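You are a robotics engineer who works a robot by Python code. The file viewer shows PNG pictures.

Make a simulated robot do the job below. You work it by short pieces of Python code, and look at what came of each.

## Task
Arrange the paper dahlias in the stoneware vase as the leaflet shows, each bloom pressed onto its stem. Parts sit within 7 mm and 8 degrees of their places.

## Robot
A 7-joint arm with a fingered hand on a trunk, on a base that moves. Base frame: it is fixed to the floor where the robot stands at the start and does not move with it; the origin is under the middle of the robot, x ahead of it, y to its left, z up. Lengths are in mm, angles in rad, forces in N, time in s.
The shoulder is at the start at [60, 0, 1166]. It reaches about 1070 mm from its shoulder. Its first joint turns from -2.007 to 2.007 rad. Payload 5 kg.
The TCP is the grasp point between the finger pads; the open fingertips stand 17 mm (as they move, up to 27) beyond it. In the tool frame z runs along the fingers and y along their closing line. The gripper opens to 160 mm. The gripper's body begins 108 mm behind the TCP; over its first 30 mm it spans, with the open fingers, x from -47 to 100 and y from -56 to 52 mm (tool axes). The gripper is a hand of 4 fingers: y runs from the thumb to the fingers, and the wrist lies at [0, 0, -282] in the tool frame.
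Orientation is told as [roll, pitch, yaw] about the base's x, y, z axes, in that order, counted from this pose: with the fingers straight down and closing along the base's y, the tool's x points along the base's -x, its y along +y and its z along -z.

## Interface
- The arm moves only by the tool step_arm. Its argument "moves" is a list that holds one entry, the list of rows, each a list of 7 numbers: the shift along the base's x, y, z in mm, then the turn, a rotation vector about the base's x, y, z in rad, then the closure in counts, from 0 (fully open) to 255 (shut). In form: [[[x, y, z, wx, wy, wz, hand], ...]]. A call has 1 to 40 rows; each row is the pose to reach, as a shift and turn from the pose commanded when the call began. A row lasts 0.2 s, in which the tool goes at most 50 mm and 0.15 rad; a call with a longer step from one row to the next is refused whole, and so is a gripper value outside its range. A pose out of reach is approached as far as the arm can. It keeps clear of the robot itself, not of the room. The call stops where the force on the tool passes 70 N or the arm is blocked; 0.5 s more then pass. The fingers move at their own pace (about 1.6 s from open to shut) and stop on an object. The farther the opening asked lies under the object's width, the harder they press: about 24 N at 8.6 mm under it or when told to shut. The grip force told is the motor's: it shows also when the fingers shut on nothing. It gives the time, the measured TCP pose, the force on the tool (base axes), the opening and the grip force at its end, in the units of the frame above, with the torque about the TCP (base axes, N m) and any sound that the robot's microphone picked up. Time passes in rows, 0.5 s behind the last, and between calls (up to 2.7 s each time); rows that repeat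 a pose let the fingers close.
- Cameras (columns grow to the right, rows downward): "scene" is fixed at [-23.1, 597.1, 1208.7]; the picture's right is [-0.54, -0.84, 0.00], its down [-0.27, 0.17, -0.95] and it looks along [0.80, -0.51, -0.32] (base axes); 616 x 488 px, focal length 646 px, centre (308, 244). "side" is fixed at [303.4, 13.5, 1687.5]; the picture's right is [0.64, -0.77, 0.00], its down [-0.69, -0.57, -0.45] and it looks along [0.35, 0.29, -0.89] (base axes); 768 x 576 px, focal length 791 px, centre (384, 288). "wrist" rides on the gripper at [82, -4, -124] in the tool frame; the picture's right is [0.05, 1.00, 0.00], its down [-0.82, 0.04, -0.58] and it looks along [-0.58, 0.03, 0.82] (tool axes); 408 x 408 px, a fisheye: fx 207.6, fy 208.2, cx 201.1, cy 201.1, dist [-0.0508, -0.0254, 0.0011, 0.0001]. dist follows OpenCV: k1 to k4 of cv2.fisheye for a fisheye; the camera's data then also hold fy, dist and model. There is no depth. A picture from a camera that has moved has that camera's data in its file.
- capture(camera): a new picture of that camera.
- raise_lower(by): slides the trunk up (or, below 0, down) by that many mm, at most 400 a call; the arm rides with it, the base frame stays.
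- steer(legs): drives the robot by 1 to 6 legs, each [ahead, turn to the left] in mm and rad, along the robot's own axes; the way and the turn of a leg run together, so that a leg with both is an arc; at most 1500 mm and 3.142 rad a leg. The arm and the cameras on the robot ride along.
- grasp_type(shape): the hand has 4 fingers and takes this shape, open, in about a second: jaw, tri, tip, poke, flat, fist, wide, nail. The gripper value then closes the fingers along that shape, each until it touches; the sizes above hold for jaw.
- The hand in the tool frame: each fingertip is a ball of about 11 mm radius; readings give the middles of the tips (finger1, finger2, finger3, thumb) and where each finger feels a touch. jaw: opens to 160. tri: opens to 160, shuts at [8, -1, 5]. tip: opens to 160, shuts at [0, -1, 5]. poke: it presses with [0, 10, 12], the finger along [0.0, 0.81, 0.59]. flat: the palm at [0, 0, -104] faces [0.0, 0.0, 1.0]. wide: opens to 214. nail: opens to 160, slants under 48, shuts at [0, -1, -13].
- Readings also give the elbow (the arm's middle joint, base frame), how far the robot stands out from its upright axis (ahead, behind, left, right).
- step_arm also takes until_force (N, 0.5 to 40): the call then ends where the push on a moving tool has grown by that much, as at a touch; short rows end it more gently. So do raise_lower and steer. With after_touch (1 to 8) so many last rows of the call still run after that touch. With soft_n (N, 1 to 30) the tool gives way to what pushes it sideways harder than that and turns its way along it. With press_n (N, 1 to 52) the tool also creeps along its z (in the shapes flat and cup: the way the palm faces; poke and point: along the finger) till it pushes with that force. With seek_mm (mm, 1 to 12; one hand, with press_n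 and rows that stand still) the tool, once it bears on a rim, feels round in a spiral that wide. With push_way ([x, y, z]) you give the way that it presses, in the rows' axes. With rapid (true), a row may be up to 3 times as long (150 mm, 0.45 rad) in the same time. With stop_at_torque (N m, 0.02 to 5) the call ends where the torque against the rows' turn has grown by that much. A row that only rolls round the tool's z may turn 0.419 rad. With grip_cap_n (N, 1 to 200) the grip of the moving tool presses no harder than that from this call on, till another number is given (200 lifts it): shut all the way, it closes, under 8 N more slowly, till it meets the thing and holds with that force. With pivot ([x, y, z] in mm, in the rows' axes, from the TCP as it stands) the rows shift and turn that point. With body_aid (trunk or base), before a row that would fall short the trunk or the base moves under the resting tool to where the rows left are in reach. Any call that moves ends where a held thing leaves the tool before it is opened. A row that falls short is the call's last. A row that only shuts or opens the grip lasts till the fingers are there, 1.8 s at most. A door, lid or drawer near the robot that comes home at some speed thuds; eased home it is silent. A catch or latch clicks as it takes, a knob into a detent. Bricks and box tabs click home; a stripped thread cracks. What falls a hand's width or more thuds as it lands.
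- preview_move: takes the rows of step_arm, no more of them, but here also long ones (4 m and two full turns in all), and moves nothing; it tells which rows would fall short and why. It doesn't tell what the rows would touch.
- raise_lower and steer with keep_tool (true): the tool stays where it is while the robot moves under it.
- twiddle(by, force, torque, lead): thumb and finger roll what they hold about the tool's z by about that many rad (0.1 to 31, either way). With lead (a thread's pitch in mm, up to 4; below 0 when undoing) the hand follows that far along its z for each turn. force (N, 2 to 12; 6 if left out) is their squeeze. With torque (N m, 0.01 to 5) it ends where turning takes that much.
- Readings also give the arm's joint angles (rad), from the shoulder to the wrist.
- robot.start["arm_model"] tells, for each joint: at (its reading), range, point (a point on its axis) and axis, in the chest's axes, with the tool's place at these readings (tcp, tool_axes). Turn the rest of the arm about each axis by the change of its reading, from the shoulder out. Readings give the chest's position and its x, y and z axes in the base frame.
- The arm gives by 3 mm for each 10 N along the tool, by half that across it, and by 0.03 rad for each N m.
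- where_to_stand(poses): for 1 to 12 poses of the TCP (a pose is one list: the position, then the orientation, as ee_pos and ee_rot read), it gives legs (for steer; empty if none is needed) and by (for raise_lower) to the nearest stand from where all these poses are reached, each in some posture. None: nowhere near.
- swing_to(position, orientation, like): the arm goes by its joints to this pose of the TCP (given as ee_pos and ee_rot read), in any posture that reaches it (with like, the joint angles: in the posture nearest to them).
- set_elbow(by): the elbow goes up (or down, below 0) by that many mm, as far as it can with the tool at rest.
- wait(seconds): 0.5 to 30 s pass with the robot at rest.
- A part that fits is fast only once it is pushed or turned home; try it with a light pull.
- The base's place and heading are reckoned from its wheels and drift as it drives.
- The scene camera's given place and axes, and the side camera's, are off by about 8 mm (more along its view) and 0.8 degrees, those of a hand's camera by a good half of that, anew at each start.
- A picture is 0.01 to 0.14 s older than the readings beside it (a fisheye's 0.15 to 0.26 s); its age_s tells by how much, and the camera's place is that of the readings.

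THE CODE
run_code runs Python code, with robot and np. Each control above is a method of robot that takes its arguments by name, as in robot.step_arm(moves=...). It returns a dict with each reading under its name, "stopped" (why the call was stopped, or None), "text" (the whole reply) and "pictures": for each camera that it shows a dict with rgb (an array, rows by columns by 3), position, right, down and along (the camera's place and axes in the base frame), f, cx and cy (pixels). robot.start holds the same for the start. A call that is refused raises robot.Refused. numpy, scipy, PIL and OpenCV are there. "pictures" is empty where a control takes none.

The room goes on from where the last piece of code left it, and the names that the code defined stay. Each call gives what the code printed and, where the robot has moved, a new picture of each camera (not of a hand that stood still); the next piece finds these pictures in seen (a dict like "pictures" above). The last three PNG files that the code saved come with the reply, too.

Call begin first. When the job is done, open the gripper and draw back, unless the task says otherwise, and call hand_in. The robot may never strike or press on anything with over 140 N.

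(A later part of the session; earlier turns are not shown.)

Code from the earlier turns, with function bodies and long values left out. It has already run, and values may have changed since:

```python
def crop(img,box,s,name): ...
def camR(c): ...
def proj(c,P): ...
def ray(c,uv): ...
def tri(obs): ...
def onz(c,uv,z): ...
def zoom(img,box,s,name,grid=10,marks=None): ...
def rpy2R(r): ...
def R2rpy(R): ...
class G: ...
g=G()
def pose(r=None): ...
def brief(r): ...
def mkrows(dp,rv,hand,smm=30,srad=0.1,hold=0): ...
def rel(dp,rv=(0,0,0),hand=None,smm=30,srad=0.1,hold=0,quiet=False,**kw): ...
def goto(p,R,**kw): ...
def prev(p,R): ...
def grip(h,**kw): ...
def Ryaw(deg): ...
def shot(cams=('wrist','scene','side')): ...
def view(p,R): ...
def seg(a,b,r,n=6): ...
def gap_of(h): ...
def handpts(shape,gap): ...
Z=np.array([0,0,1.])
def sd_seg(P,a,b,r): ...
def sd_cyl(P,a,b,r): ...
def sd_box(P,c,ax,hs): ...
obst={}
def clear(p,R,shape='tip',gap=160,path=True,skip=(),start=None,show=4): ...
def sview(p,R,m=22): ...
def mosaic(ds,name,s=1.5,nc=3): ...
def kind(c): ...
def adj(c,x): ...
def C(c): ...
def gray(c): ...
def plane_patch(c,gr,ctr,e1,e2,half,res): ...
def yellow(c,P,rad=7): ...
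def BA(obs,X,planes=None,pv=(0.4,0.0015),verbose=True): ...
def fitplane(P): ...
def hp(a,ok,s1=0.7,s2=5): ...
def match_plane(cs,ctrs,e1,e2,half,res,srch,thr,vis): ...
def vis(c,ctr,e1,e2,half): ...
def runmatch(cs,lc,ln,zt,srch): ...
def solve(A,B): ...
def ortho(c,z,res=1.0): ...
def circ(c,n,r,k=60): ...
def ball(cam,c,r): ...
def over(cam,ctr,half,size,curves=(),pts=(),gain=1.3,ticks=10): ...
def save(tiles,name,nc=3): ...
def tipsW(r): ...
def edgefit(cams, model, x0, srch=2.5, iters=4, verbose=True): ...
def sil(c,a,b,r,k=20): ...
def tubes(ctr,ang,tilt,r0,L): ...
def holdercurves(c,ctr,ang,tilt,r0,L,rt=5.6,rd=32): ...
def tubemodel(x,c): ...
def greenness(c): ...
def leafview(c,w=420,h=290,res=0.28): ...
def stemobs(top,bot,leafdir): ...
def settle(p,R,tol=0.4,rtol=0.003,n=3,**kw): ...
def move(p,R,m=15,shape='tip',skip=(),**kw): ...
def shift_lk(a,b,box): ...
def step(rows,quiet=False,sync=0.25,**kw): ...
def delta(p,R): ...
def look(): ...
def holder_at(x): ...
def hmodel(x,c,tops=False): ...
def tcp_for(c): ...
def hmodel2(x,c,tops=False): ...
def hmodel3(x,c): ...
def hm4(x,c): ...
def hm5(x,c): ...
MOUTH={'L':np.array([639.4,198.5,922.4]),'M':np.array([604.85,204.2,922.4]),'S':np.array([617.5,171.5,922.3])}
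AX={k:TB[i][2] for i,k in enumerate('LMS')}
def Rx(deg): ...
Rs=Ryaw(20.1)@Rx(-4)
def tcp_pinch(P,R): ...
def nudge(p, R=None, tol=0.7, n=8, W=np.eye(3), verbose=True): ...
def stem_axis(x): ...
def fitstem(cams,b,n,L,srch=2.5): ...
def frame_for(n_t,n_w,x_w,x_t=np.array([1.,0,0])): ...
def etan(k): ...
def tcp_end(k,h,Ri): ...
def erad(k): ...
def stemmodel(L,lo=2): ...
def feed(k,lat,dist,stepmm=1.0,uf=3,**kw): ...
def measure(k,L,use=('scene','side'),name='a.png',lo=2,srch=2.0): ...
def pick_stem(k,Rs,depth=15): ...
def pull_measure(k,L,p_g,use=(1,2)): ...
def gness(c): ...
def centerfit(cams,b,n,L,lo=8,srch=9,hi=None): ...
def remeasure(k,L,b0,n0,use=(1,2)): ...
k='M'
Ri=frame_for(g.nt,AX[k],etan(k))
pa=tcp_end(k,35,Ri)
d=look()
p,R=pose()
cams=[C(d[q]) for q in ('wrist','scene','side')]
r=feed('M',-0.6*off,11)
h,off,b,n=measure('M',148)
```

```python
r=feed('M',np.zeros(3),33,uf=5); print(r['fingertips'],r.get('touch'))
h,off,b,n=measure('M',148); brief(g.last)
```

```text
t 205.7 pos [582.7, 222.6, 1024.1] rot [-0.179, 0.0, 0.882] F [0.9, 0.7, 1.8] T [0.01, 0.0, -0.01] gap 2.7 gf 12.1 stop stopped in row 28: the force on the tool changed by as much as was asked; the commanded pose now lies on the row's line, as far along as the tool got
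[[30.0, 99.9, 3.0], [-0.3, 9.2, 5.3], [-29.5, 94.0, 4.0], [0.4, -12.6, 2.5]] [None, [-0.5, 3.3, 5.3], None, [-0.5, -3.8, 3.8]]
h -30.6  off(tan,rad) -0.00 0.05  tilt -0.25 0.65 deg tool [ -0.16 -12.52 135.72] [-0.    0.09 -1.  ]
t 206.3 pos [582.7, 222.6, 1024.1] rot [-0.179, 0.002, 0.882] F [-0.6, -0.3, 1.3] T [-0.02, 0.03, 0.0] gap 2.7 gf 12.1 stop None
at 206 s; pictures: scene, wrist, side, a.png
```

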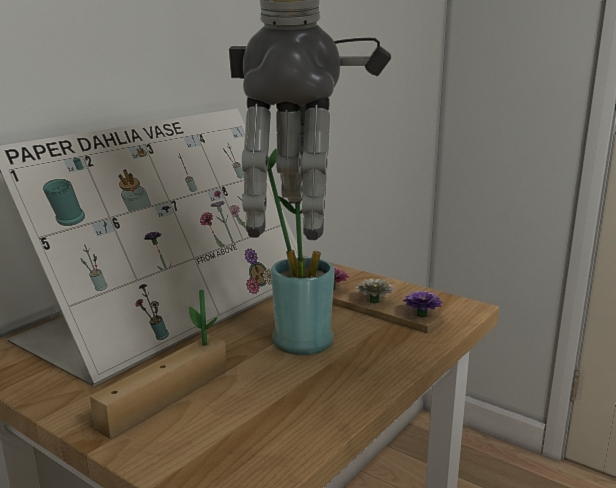

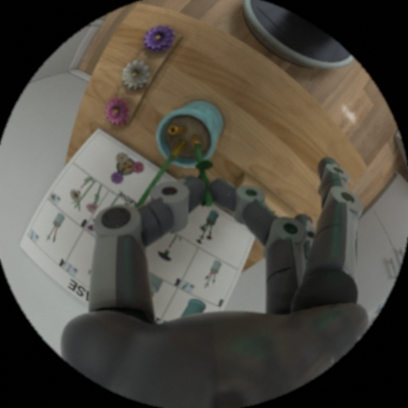

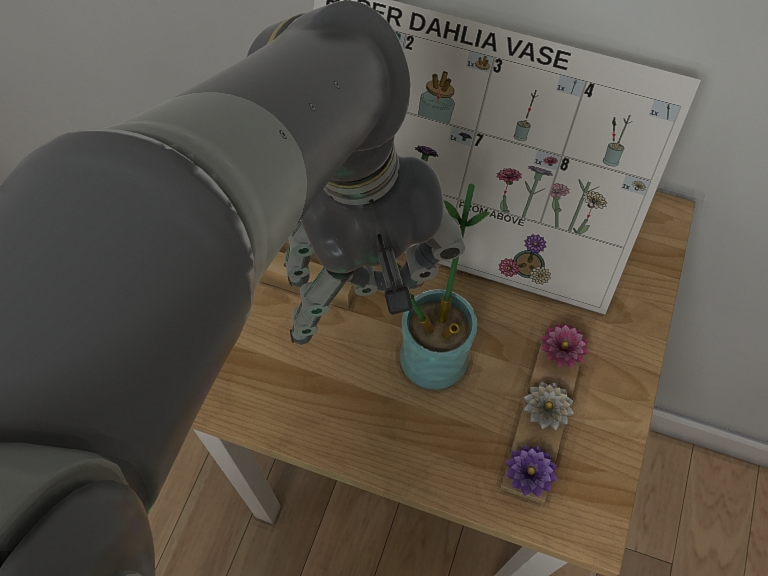

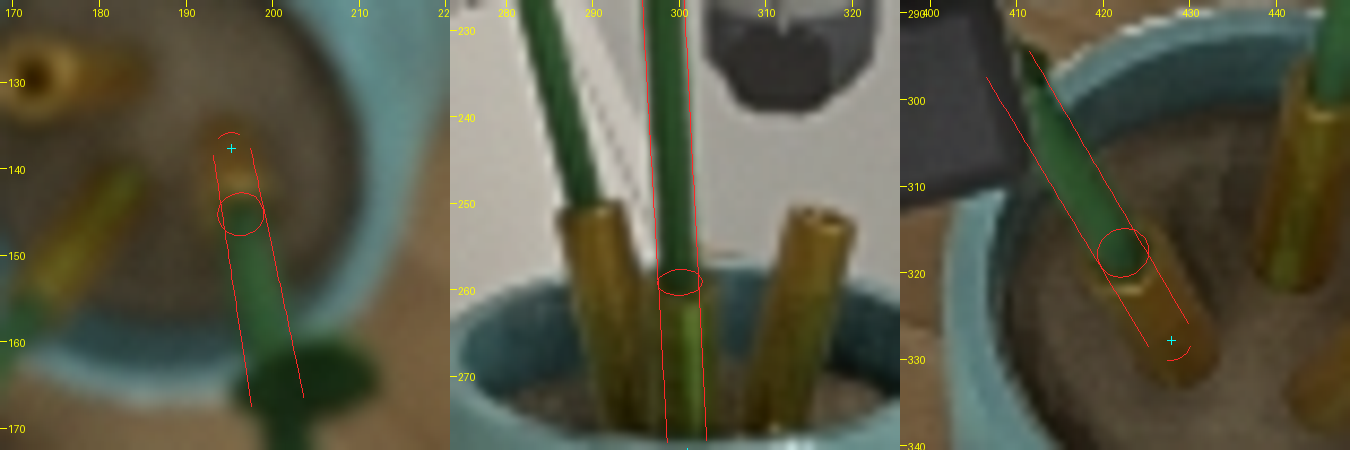

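```python
r=feed('M',np.zeros(3),5,stepmm=0.5,uf=6)
p,R=pose(); print((p+R@g.bt-MOUTH['M'])@AX['M'])
step([[0,0,0,0,0,0,218]]*4)
rel(AX['M']*45,smm=8,hold=1)
topM=MOUTH['M']+AX['M']*(148-31.5)+erad('M')*3
obst['stemM']=stemobs(topM,MOUTH['M'],etan('M'))
move((560,330,1075),Rs)
d=look()
cams=[C(d[q]) for q in ('wrist','scene','side')]
save([over(c,topM-Z*10,36,450,sil(c,MOUTH['M'],topM,3),[topM]) for c in cams],'b.png')
pS=pick_stem('S',Rs)
```

```text
t 208.9 pos [583.0, 222.7, 1023.7] rot [-0.179, 0.0, 0.882] F [-0.5, 0.3, 2.7] T [0.01, 0.0, -0.01] gap 3.0 gf 11.8 stop stopped in row 10: the force on the tool changed by as much as was asked; the commanded pose now lies on the row's line, as far along as the tool got
-31.030442029092875
t 210.6 pos [583.9, 223.0, 1022.1] rot [-0.179, 0.002, 0.882] F [0.9, 0.1, -0.5] T [0.02, 0.0, -0.01] gap 22.4 gf 0.0 stop None
t 212.1 pos [574.6, 229.4, 1066.0] rot [-0.179, 0.0, 0.882] F [-0.1, 0.0, -0.3] T [0.0, 0.03, -0.02] gap 22.5 gf 0.1 stop None
clear [('stemM', (21.5, 'thumb', 0.12)), ('stemL', (59.3, 'thumb', 0.0)), ('tubes', (130.6, 'thumb', 0.0))]
t 214.0 pos [561.2, 332.0, 1073.4] rot [0.069, -0.003, 0.35] F [0.5, 1.3, -0.2] T [-0.02, 0.02, 0.01] gap 22.5 gf 0.0 stop None
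clear [('stemS', (27.4, 'thumb', 1.0)), ('stemM', (37.2, 'thumb', 0.83)), ('stemL', (53.1, 'body', 1.0))]
t 216.3 pos [610.4, 335.3, 943.7] rot [0.069, -0.001, 0.35] F [0.1, 0.2, -0.3] T [0.02, 0.01, 0.02] gap 30.3 gf 0.0 stop None
clear [('stemM', (26.7, 'body', 1.0)), ('rack', (43.8, 'thumb', 1.0)), ('stemL', (47.6, 'body', 1.0))]
t 218.0 pos [611.2, 336.7, 899.1] rot [0.072, -0.002, 0.351] F [0.0, 0.7, 0.0] T [0.0, 0.04, -0.02] gap 30.3 gf 0.0 stop None
  nudge [-0.88 -1.03  0.39] cmd [-0.48 -0.57  0.21] -> [0.02 0.57 0.99]
t 218.5 pos [610.3, 335.1, 898.5] rot [0.072, -0.004, 0.351] F [0.8, -1.0, 0.0] T [0.01, 0.0, 0.0] gap 30.3 gf 0.0 stop None
t 221.7 pos [610.3, 336.0, 899.7] rot [0.071, 0.001, 0.352] F [-0.2, 1.0, 0.5] T [0.02, 0.03, -0.01] gap 2.3 gf 11.7 stop None
[[30.0, 105.2, 0.0], [-0.5, 9.6, 5.6], [-30.5, 105.3, -1.3], [0.3, -13.5, 4.3]] [None, [-1.2, 2.4, 6.3], None, [-1.2, -4.5, 4.1]]
at 222 s; pictures: scene, wrist, side, b.png, a.png
```

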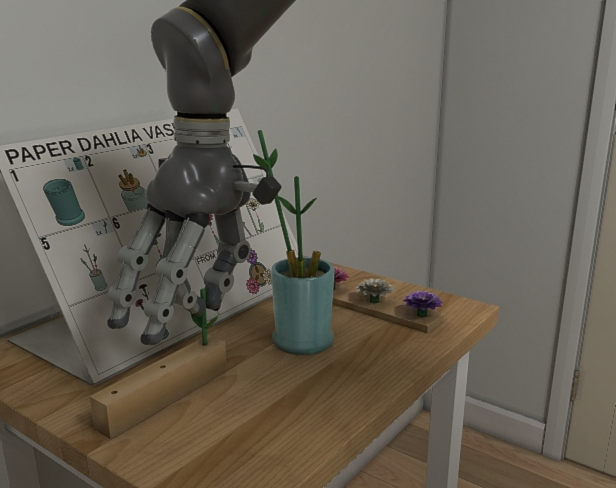

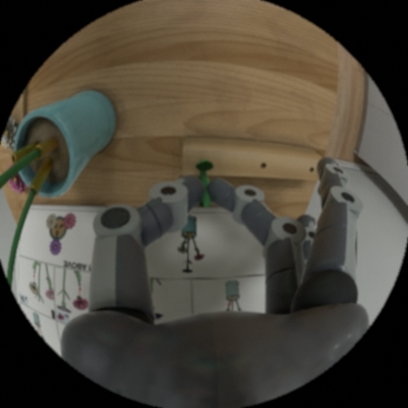

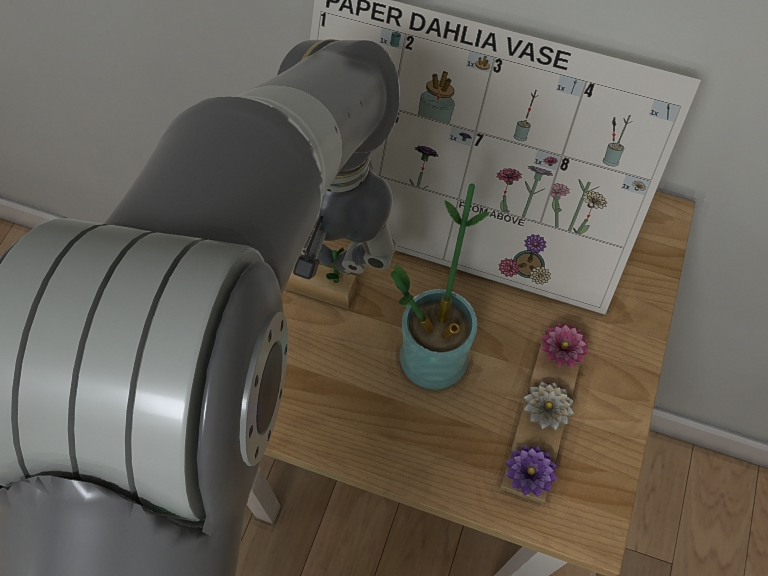

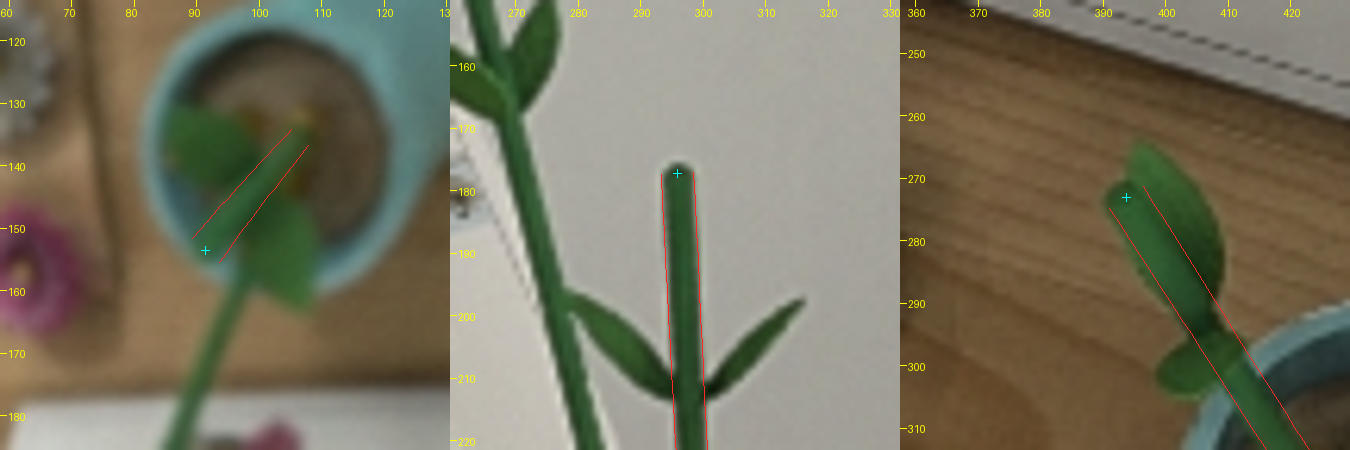

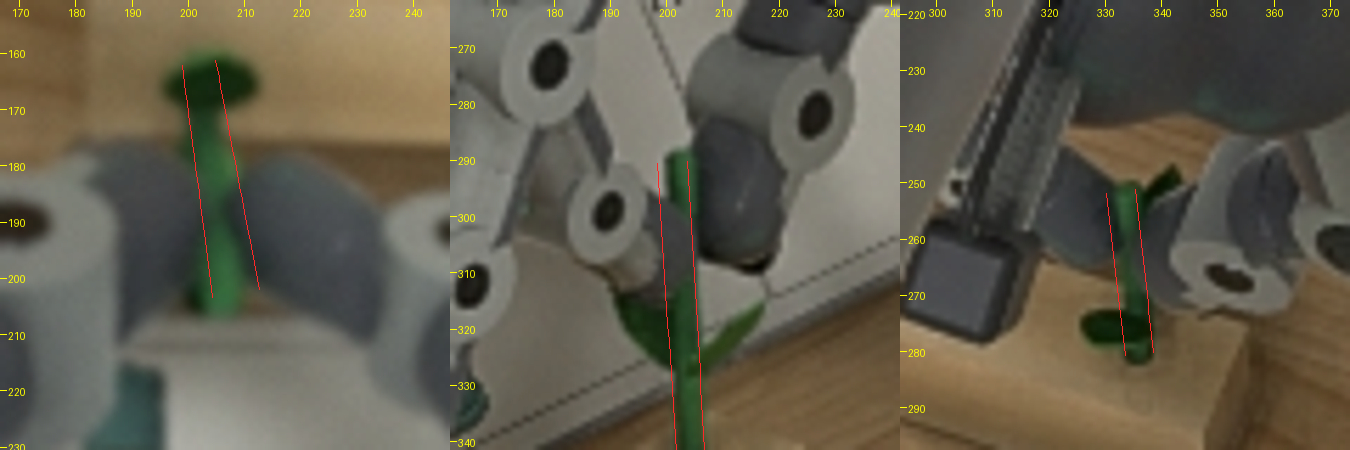

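```python
r=rel([0,0,54],smm=4,until_force=8,hold=2); print(r['fingertips'],r.get('touch'))
d=look(); p,R=pose(); obst.pop('stemS')
remeasure('S',108,np.array([610.2,336,802])+p-pS,Z)
```

```text
t 225.7 pos [610.3, 334.9, 954.4] rot [0.068, -0.001, 0.352] F [0.5, 0.6, -0.5] T [-0.02, -0.01, -0.02] gap 2.3 gf 12.3 stop None
[[29.9, 95.1, 3.5], [-0.5, 9.6, 5.6], [-29.6, 94.0, 3.5], [0.3, -13.5, 4.3]] [None, [-1.2, 2.0, 5.0], None, [-0.9, -4.8, 4.1]]
centre [30, 27] 0.03
fit [611.15 334.29 856.26  -0.    -0.  ] mad 0.12 208
tool [-0.46 -7.62 97.75] [ 0.    0.07 -1.  ]
at 226 s; pictures: scene, wrist, side, a.png
```

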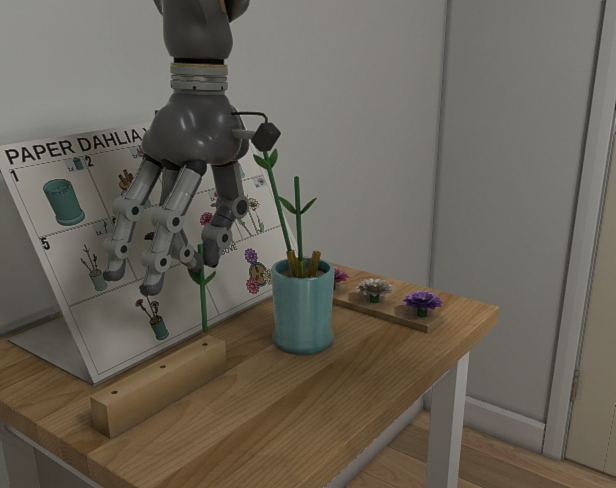

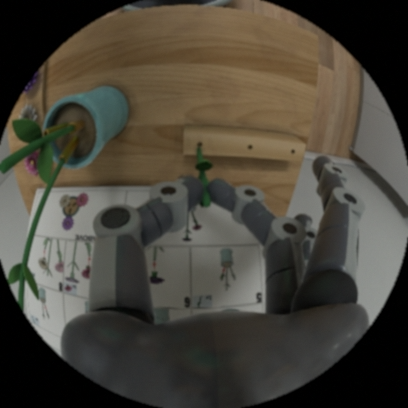

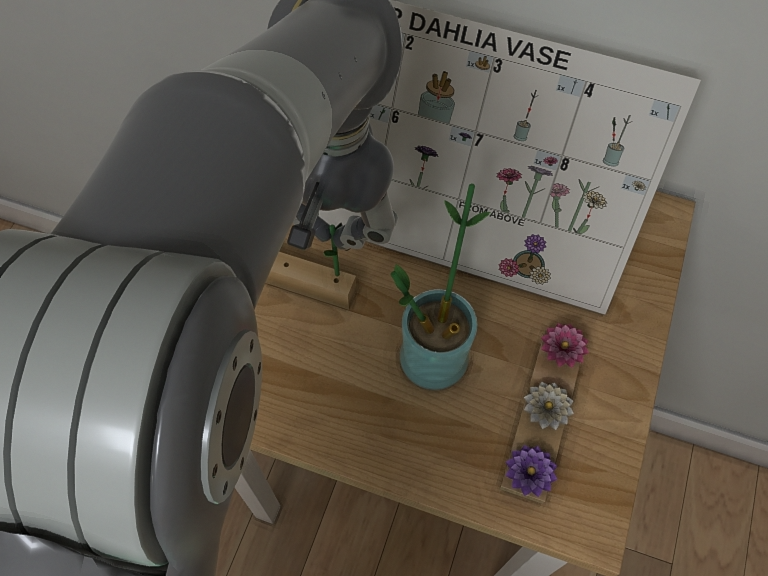

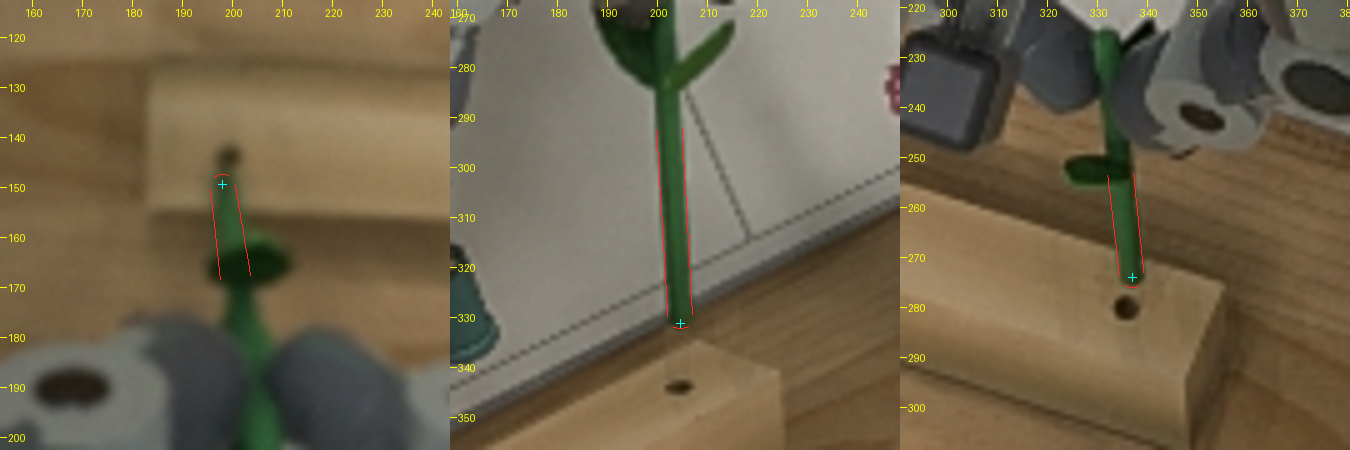

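```python
k='S'; Ri=frame_for(g.nt,AX[k],etan(k)); print(np.degrees(R2rpy(Ri)))
print(clear(tcp_end(k,-31,Ri),Ri,gap=22,path=False))
p,R=pose()
move((600,345,1000),R,smm=20)
move((470,330,1075),R,smm=25)
move((450,200,1075),Ryaw(-85)@Rx(-4),smm=25)
move((520,100,1075),Ryaw(-189.3)@Rx(-4),smm=25)
pa=tcp_end(k,35,Ri); prev(pa,Ri)
move(pa,Ri,smm=15,srad=0.08)
move(tcp_end(k,12,Ri),Ri,smm=8,hold=2)
print(g.last['joint angles'],g.last['elbow'])
d=look(); p,R=pose()
cams=[C(d[q]) for q in ('wrist','scene','side')]
b,n=p+R@g.bt,R@g.nt
save([over(c,MOUTH[k]+Z*10,30,450,stemmodel(108)([*b,n[0]/n[2],n[1]/n[2]],c)+[circ(MOUTH[k],AX[k],3.2)],[b]) for c in cams],'a.png')
```

```text
[-10.84   0.16 170.63]
clear [('stemM', (28.3, 'thumb', 1.0)), ('stemL', (31.0, 'thumb', 1.0)), ('tubes', (50.3, 'f0', 1.0)), ('vase', (63.0, 'f0', 1.0))]
28.3
clear [('stemM', (42.7, 'thumb', 0.0)), ('stemL', (56.5, 'body', 0.0)), ('vase', (87.8, 'thumb', 0.0))]
t 227.4 pos [601.2, 345.2, 999.6] rot [0.068, -0.001, 0.35] F [1.0, 0.4, -0.9] T [-0.02, 0.02, 0.01] gap 2.4 gf 12.2 stop None
clear [('stemM', (60.0, 'thumb', 0.0)), ('stemL', (66.7, 'thumb', 0.0)), ('vase', (124.3, 'thumb', 0.0))]
t 229.4 pos [470.2, 329.2, 1074.6] rot [0.068, -0.001, 0.35] F [-0.5, 0.1, 1.1] T [-0.01, 0.0, -0.01] gap 2.5 gf 12.7 stop None
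clear [('stemM', (40.6, 'idle-30', 0.88)), ('stemL', (83.7, 'idle-30', 0.88)), ('tubes', (151.8, 'idle-30', 0.96))]
t 233.7 pos [449.7, 198.5, 1073.6] rot [0.068, 0.006, -1.478] F [-0.8, 0.4, 0.3] T [0.05, 0.03, 0.0] gap 2.5 gf 12.4 stop None
clear [('stemM', (40.0, 'idle30', 0.08)), ('stemL', (82.5, 'idle30', 0.12)), ('tubes', (148.7, 'idle30', 0.21))]
t 237.9 pos [518.1, 100.4, 1074.5] rot [0.07, -0.003, 2.981] F [-0.6, 0.1, -1.2] T [0.01, -0.01, 0.01] gap 2.5 gf 12.0 stop None
every row is in reach
fingertips at the last pose, as now bent (base frame): [[627.0, 41.0, 1030.0], [611.0, 129.0, 1043.0], [568.0, 52.0, 1030.0], [614.0, 151.0, 1051.0]]
clear [('stemL', (57.9, 'thumb', 1.0)), ('stemM', (62.4, 'thumb', 0.92)), ('tubes', (113.3, 'f0', 1.0))]
t 239.8 pos [611.4, 135.6, 1052.7] rot [-0.188, 0.005, 2.982] F [0.1, 0.0, -0.2] T [0.02, 0.03, -0.02] gap 2.5 gf 11.8 stop None
clear [('stemL', (48.8, 'thumb', 1.0)), ('stemM', (49.5, 'thumb', 1.0)), ('tubes', (90.3, 'f0', 1.0))]
t 240.9 pos [613.7, 143.7, 1028.2] rot [-0.189, 0.007, 2.981] F [0.3, -0.1, -0.6] T [0.03, -0.02, 0.01] gap 2.5 gf 11.7 stop None
[-0.513, 0.494, -0.445, 1.724, 0.173, 1.124, 1.271] [252.3, 93.5, 1495.3]
at 242 s; pictures: scene, wrist, side, a.png
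```

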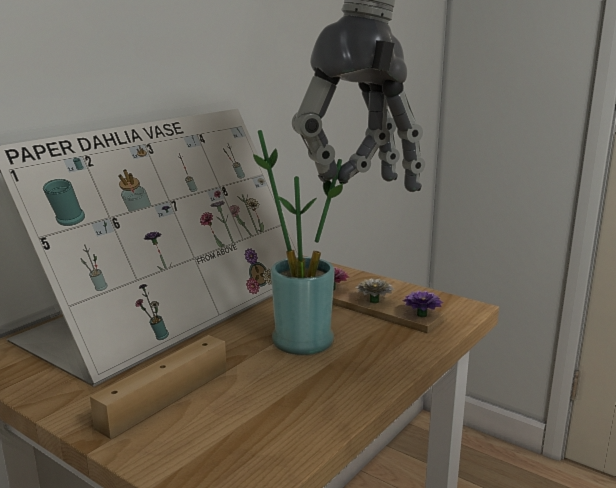

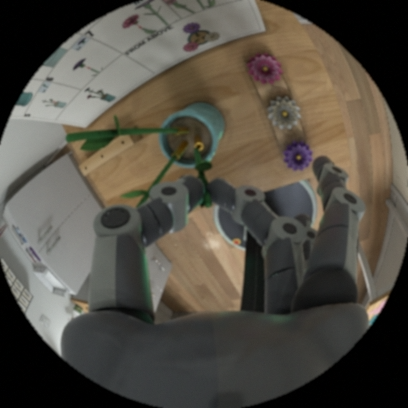

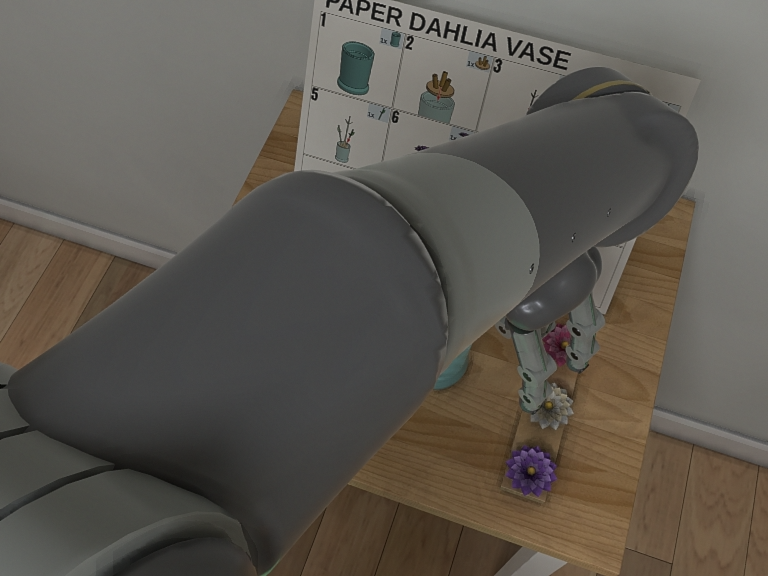

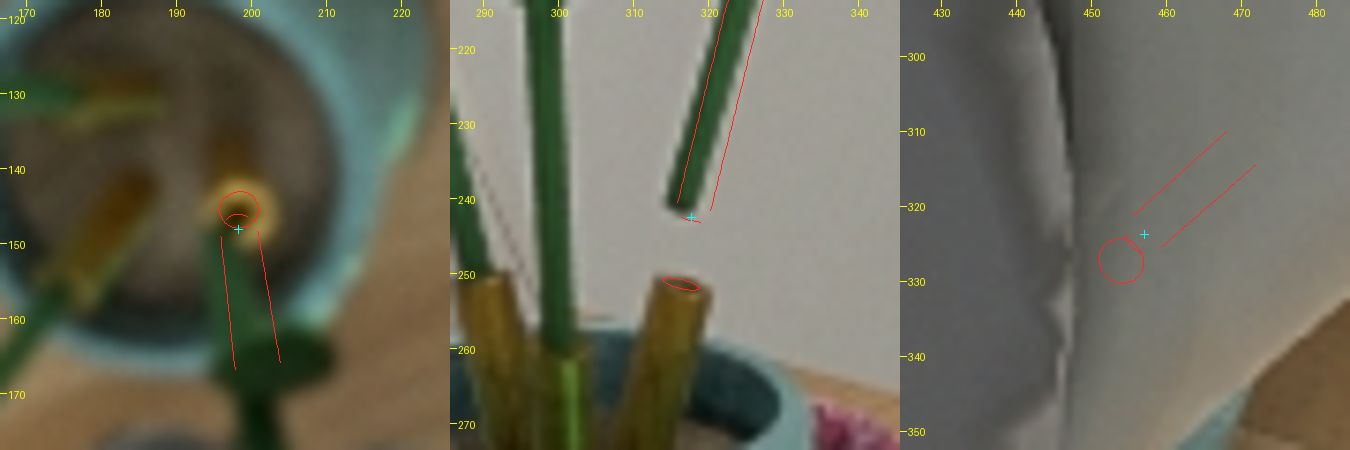

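```python
r=robot.set_elbow(by=-90); g.last=r; brief(r); print(r['elbow'],r['joint angles'])
d=look(); p,R=pose()
cams=[C(d[q]) for q in ('wrist','scene','side')]
b,n=p+R@g.bt,R@g.nt
save([over(c,MOUTH[k]+Z*10,30,450,stemmodel(108)([*b,n[0]/n[2],n[1]/n[2]],c)+[circ(MOUTH[k],AX[k],3.2)],[b]) for c in cams],'a.png')
```

```text
t 243.7 pos [613.6, 143.3, 1028.5] rot [-0.19, 0.007, 2.98] F [0.0, -0.4, -0.3] T [-0.01, 0.0, -0.02] gap 1.7 gf 5.5 stop None
[249.5, 242.9, 1405.4] [-1.025, 0.885, -1.286, 1.726, 0.625, 1.564, 0.731]
at 244 s; pictures: scene, wrist, side, a.png
```

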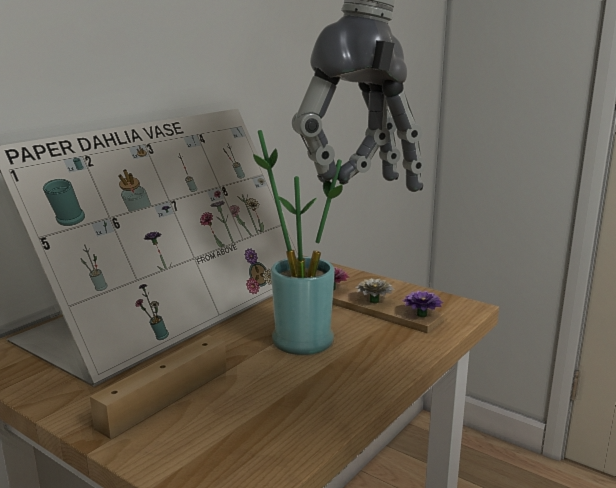

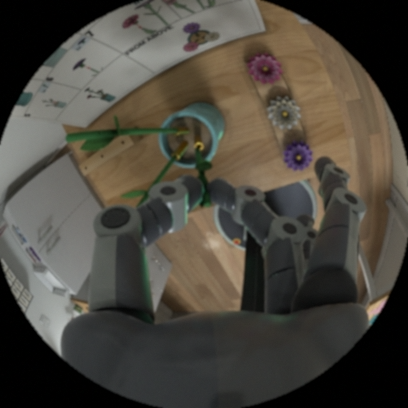

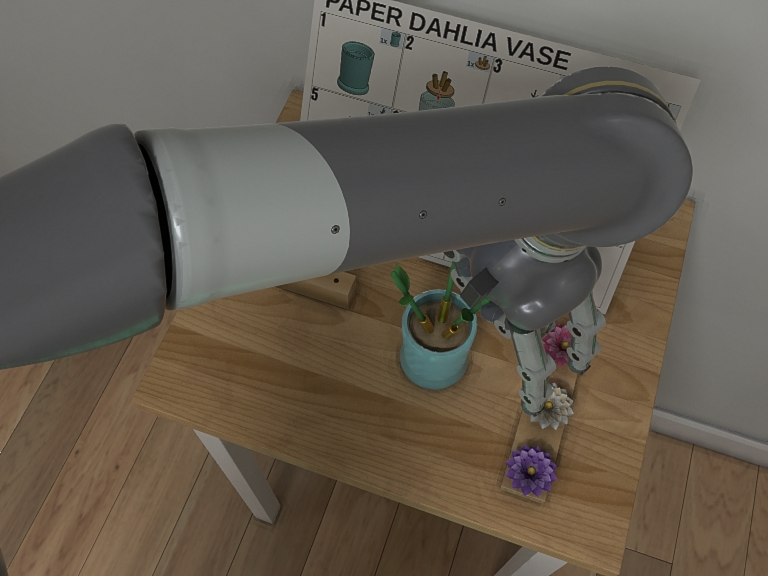

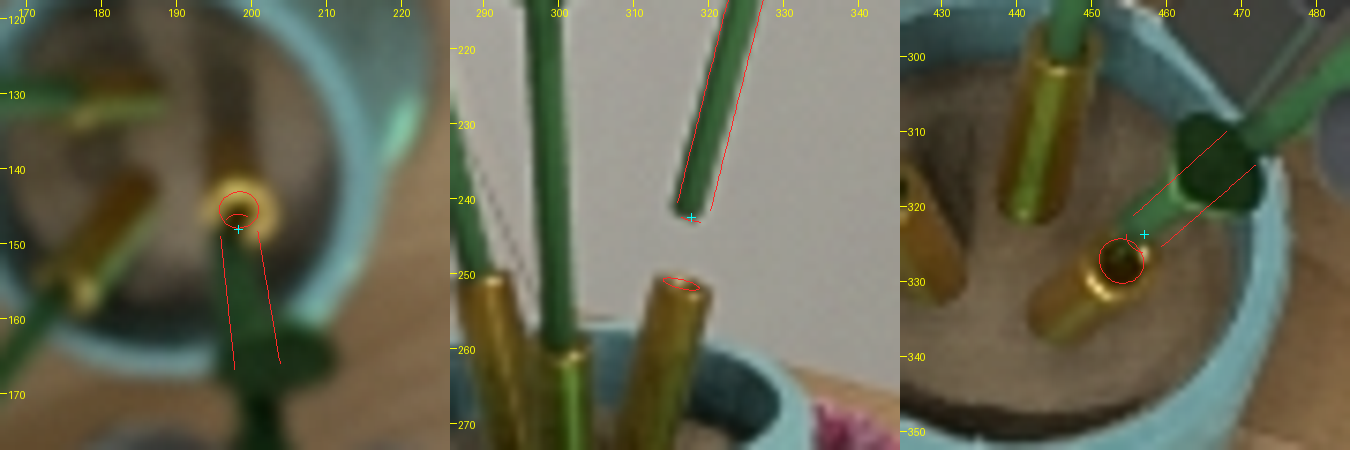

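```python
r=step([[0,0,0,0,0,0,255]]*3,grip_cap_n=12); print(r['fingertips'],r.get('touch'))
def stemmodel(L,lo=2):
    def m(x,c):
        b,n=stem_axis(x); hi=L-58
        if kind(c)=='side' and L<120: hi=lo+20
        o=sil(c,b+n*lo,b+n*hi,2.9,50 if hi-lo>30 else 20)
        v=b-c['position']; v/=np.linalg.norm(v); w=np.cross(n,v); w/=np.linalg.norm(w); e=np.cross(n,w); e*=np.sign(-e@v)
        t=np.linspace(-0.7,0.7,8)[:,None]
        if lo<=2 and (kind(c)=='scene' or L>120): o.append(b+2.6*(np.cos(t)*e*(1 if -v@n>0 else -1)+np.sin(t)*w))
        return o
    return m
g.bt=np.array([0.5,-9.3,97.3])
h,off,b,n=measure('S',108,use=('scene','side','wrist'))
h,off,b,n=measure('S',108,use=('scene','side'),name='b.png')
```

```text
t 244.9 pos [613.6, 143.5, 1028.4] rot [-0.19, 0.007, 2.98] F [-0.3, 0.9, 0.0] T [0.01, 0.01, 0.0] gap 1.7 gf 5.1 stop None
[[29.7, 96.7, 3.9], [-0.5, 9.6, 5.6], [-30.0, 96.6, 3.9], [0.4, -15.2, 4.3]] [None, [-1.4, 2.1, 5.9], None, [-0.7, -4.4, 5.0]]
h 12.2  off(tan,rad) 1.20 -1.83  tilt -5.17 -1.23 deg tool [-0.11 -8.74 97.23] [-0.08  0.04 -1.  ]
h 12.2  off(tan,rad) -0.34 -2.68  tilt 2.56 3.01 deg tool [-1.65 -9.59 97.13] [ 0.05  0.12 -0.99]
at 246 s; pictures: scene, wrist, side, a.png, b.png
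```

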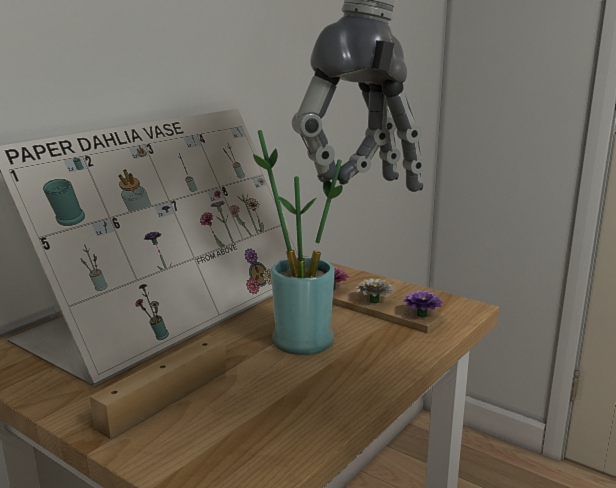

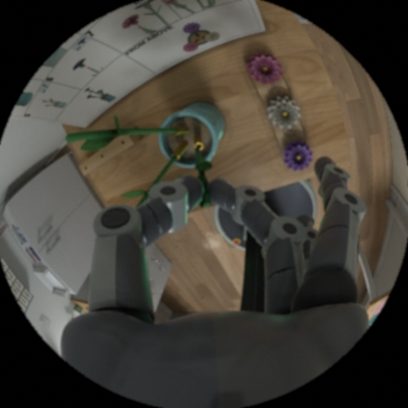

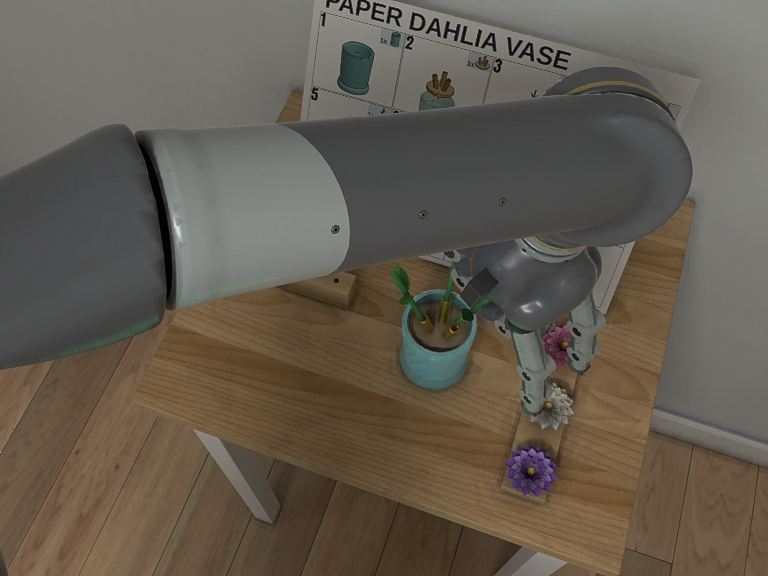

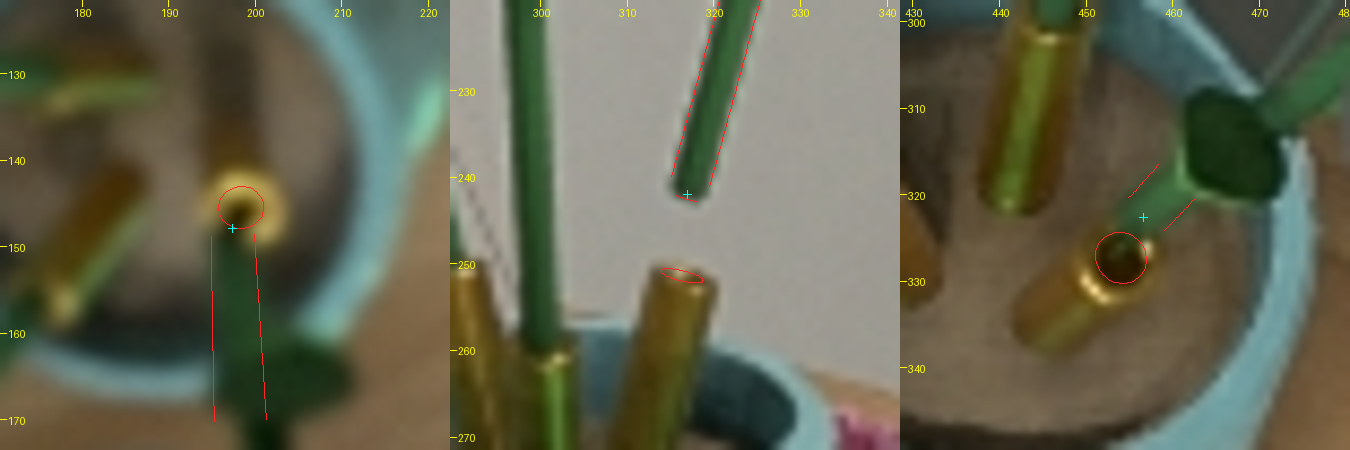

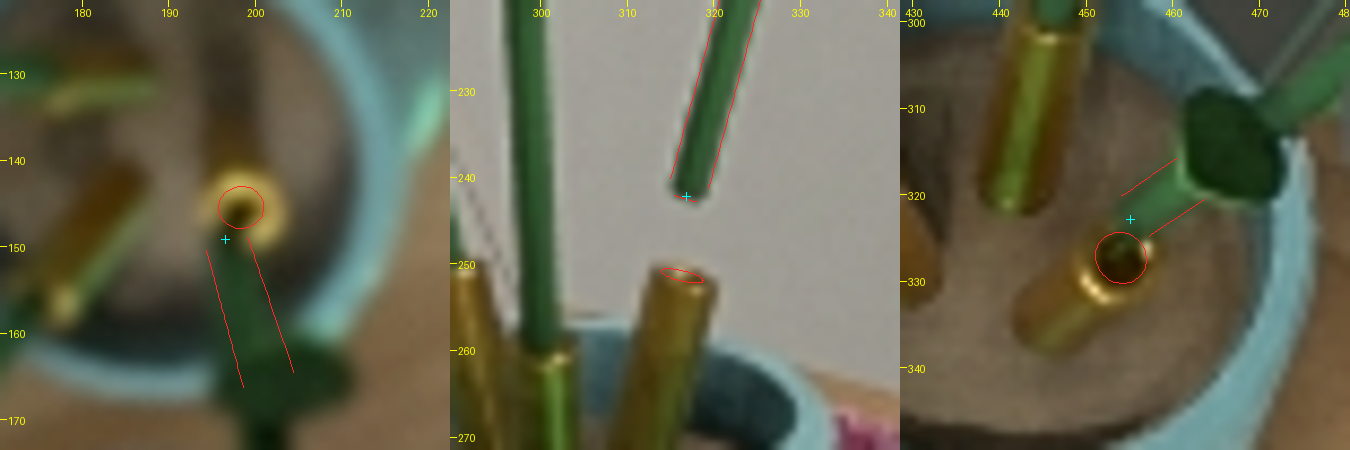

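```python
def stemmodel(L,lo=2):
    def m(x,c):
        b,n=stem_axis(x); hi=L-58
        if kind(c)=='side' and L<120: hi=max(lo+6,22)
        o=sil(c,b+n*lo,b+n*hi,2.9,50 if hi-lo>30 else 20)
        if L<120 and kind(c)=='side': o+=sil(c,b+n*68,b+n*95,2.9,20)
        if L<120 and kind(c)=='scene': o+=sil(c,b+n*99,b+n*106,2.9,8)
        v=b-c['position']; v/=np.linalg.norm(v); w=np.cross(n,v); w/=np.linalg.norm(w); e=np.cross(n,w); e*=np.sign(-e@v)
        t=np.linspace(-0.7,0.7,8)[:,None]
        if lo<=2 and (kind(c)=='scene' or L>120): o.append(b+2.6*(np.cos(t)*e*(1 if -v@n>0 else -1)+np.sin(t)*w))
        return o
    return m
g.bt=np.array([-0.8,-9.2,97.2]); g.nt=np.array([0,0.075,-0.997])
h,off,b,n=measure('S',108,name='b.png')
p,R=pose(); g.bt=R.T@(b-p); g.nt=R.T@n
rel(-off-AX['S']*(h-4),smm=4,hold=1)
h,off,b,n=measure('S',108)
```

```text
h 12.2  off(tan,rad) 0.54 -2.22  tilt -1.74 0.78 deg tool [-0.77 -9.13 97.19] [-0.02  0.08 -1.  ]
t 247.6 pos [612.2, 143.3, 1020.6] rot [-0.19, 0.007, 2.98] F [-0.2, -0.1, 0.5] T [0.01, 0.0, 0.01] gap 1.7 gf 5.3 stop None
h 4.1  off(tan,rad) 0.55 0.25  tilt -1.59 0.90 deg tool [ 0.42 -9.44 98.08] [-0.02  0.08 -1.  ]
at 248 s; pictures: scene, wrist, side, b.png, a.png
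```

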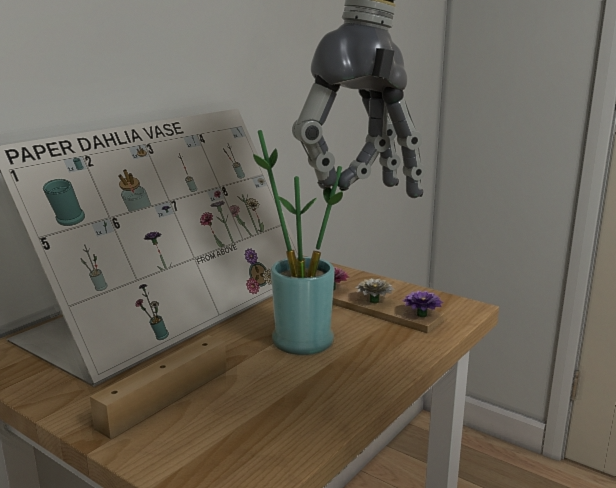

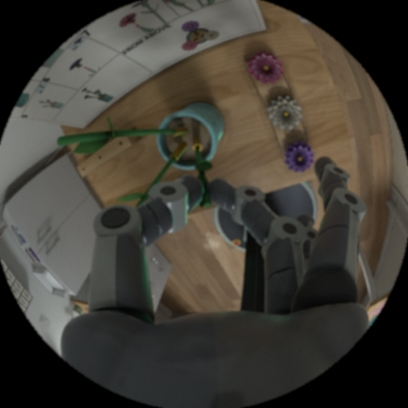

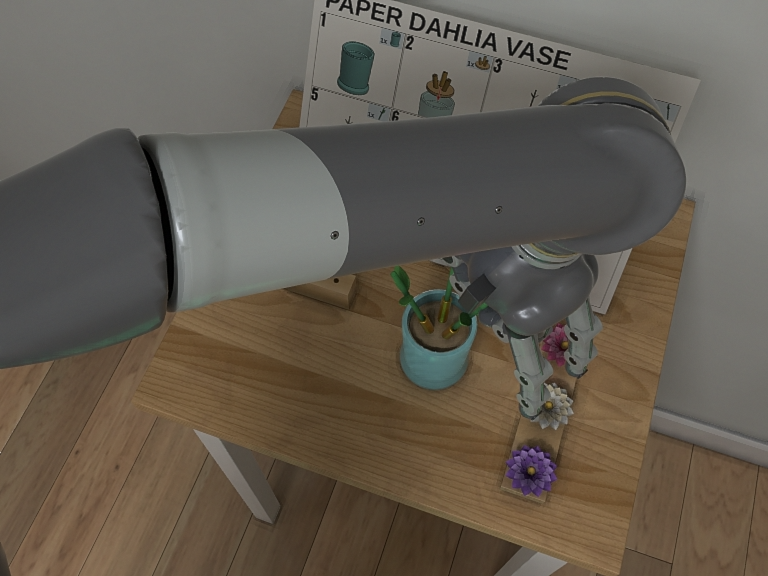

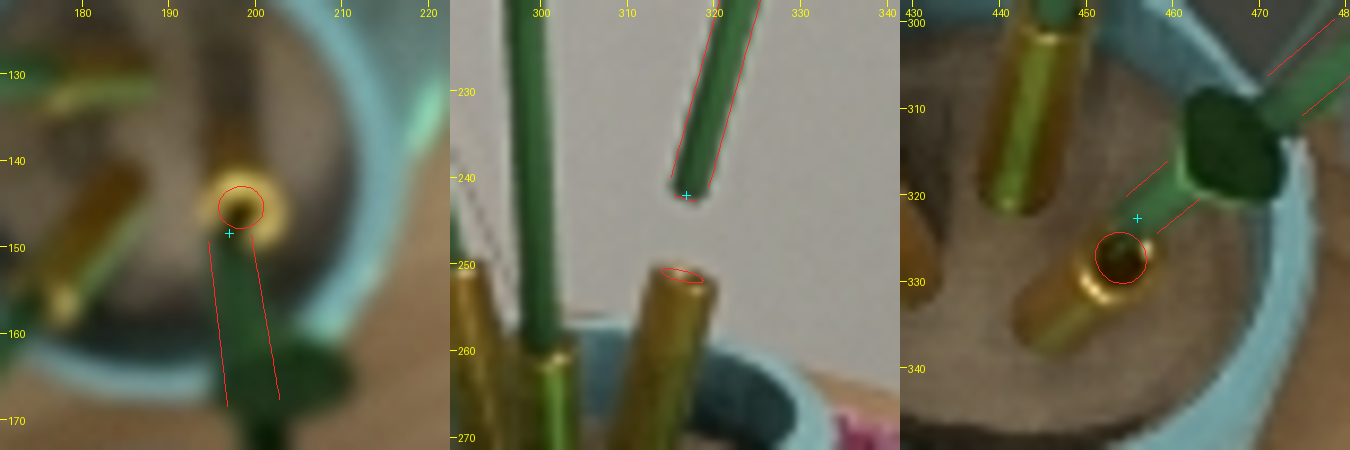

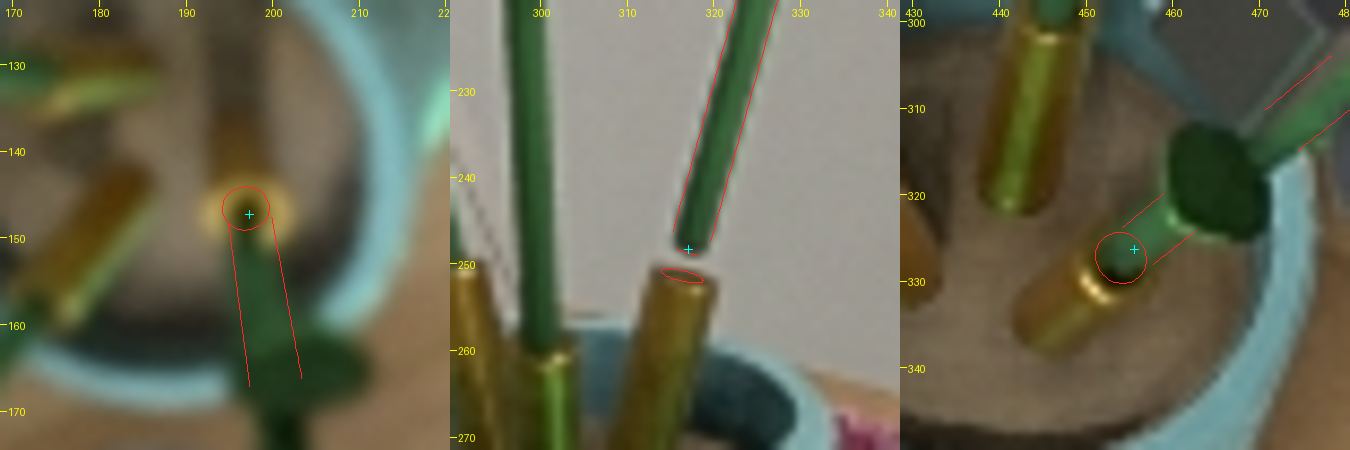

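```python
r=feed('S',-0.6*off,11); print(r['fingertips'],r.get('touch'))
h,off,b,n=measure('S',108)
```

```text
t 250.8 pos [612.0, 146.7, 1009.0] rot [-0.19, 0.007, 2.98] F [0.3, -0.9, 0.1] T [0.02, -0.03, 0.02] gap 1.7 gf 5.3 stop None
[[29.7, 96.7, 3.9], [-0.5, 9.6, 5.6], [-30.0, 96.6, 3.9], [0.4, -15.2, 4.3]] [None, [-1.5, 2.3, 5.7], None, [-0.7, -4.3, 4.8]]
h -7.0  off(tan,rad) 1.84 0.97  tilt -2.52 0.35 deg tool [ 2.59 -8.18 97.28] [-0.04  0.07 -1.  ]
at 251 s; pictures: scene, wrist, side, a.png
```

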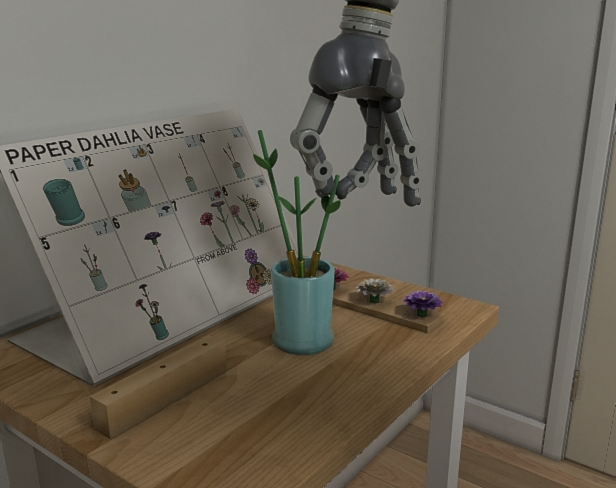

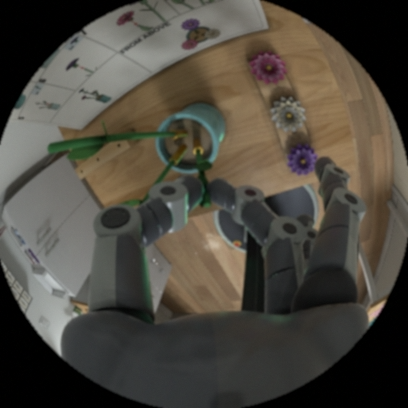

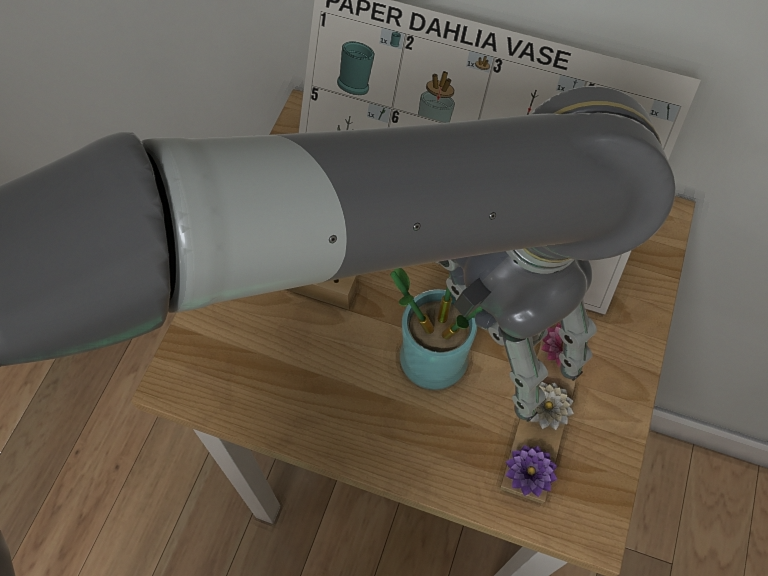

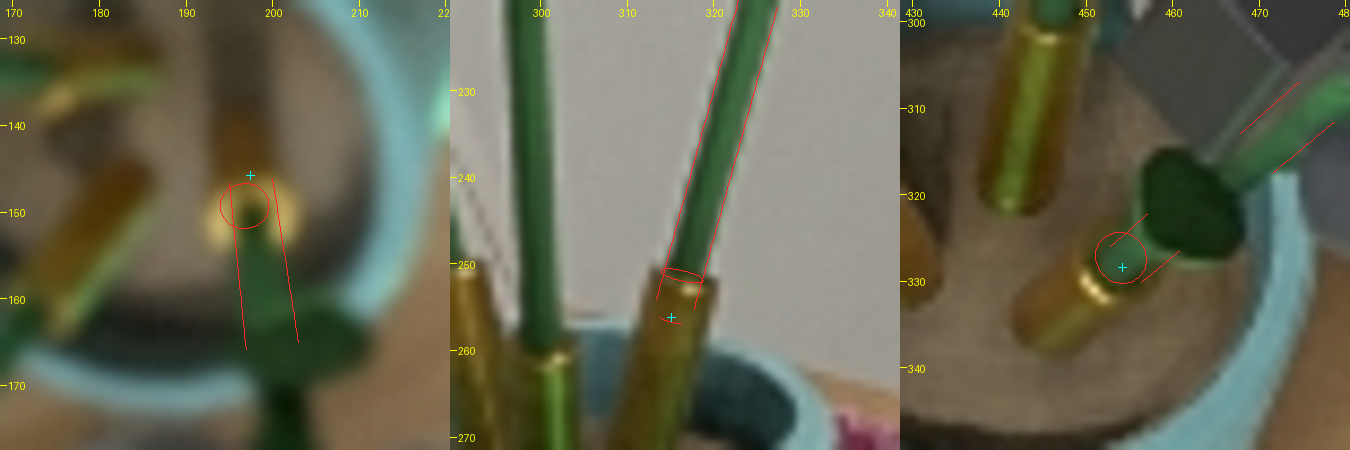

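```python
r=feed('S',etan('S')*1.0,31,uf=4); print(r['fingertips'],r.get('touch'))
d=look(); p,R=pose(); print((p+R@g.bt-MOUTH['S'])@AX['S']); brief(g.last)
cams=[C(d[q]) for q in ('wrist','scene','side')]
topS=MOUTH['S']+AX['S']*(108-31)
save([over(c,topS-Z*30,45,450,sil(c,MOUTH['S'],topS,3),[topS]) for c in cams],'a.png')
```

```text
t 257.6 pos [615.6, 152.1, 984.8] rot [-0.19, 0.007, 2.98] F [-0.4, -1.4, 1.0] T [0.0, 0.0, 0.05] gap 3.2 gf 9.5 stop stopped in row 28: the force on the tool changed by as much as was asked; the commanded pose now lies on the row's line, as far along as the tool got
[[30.2, 94.6, 5.1], [-0.5, 9.6, 5.6], [-30.7, 95.2, 3.3], [0.0, -14.2, 3.0]] [None, [-1.0, 1.9, 4.5], None, [-1.2, -4.0, 3.9]]
-31.411254587053673
t 258.2 pos [615.3, 152.1, 985.6] rot [-0.19, 0.007, 2.98] F [1.0, 0.4, 1.9] T [0.01, -0.01, -0.02] gap 0.8 gf 5.3 stop None
at 258 s; pictures: scene, wrist, side, a.png
```

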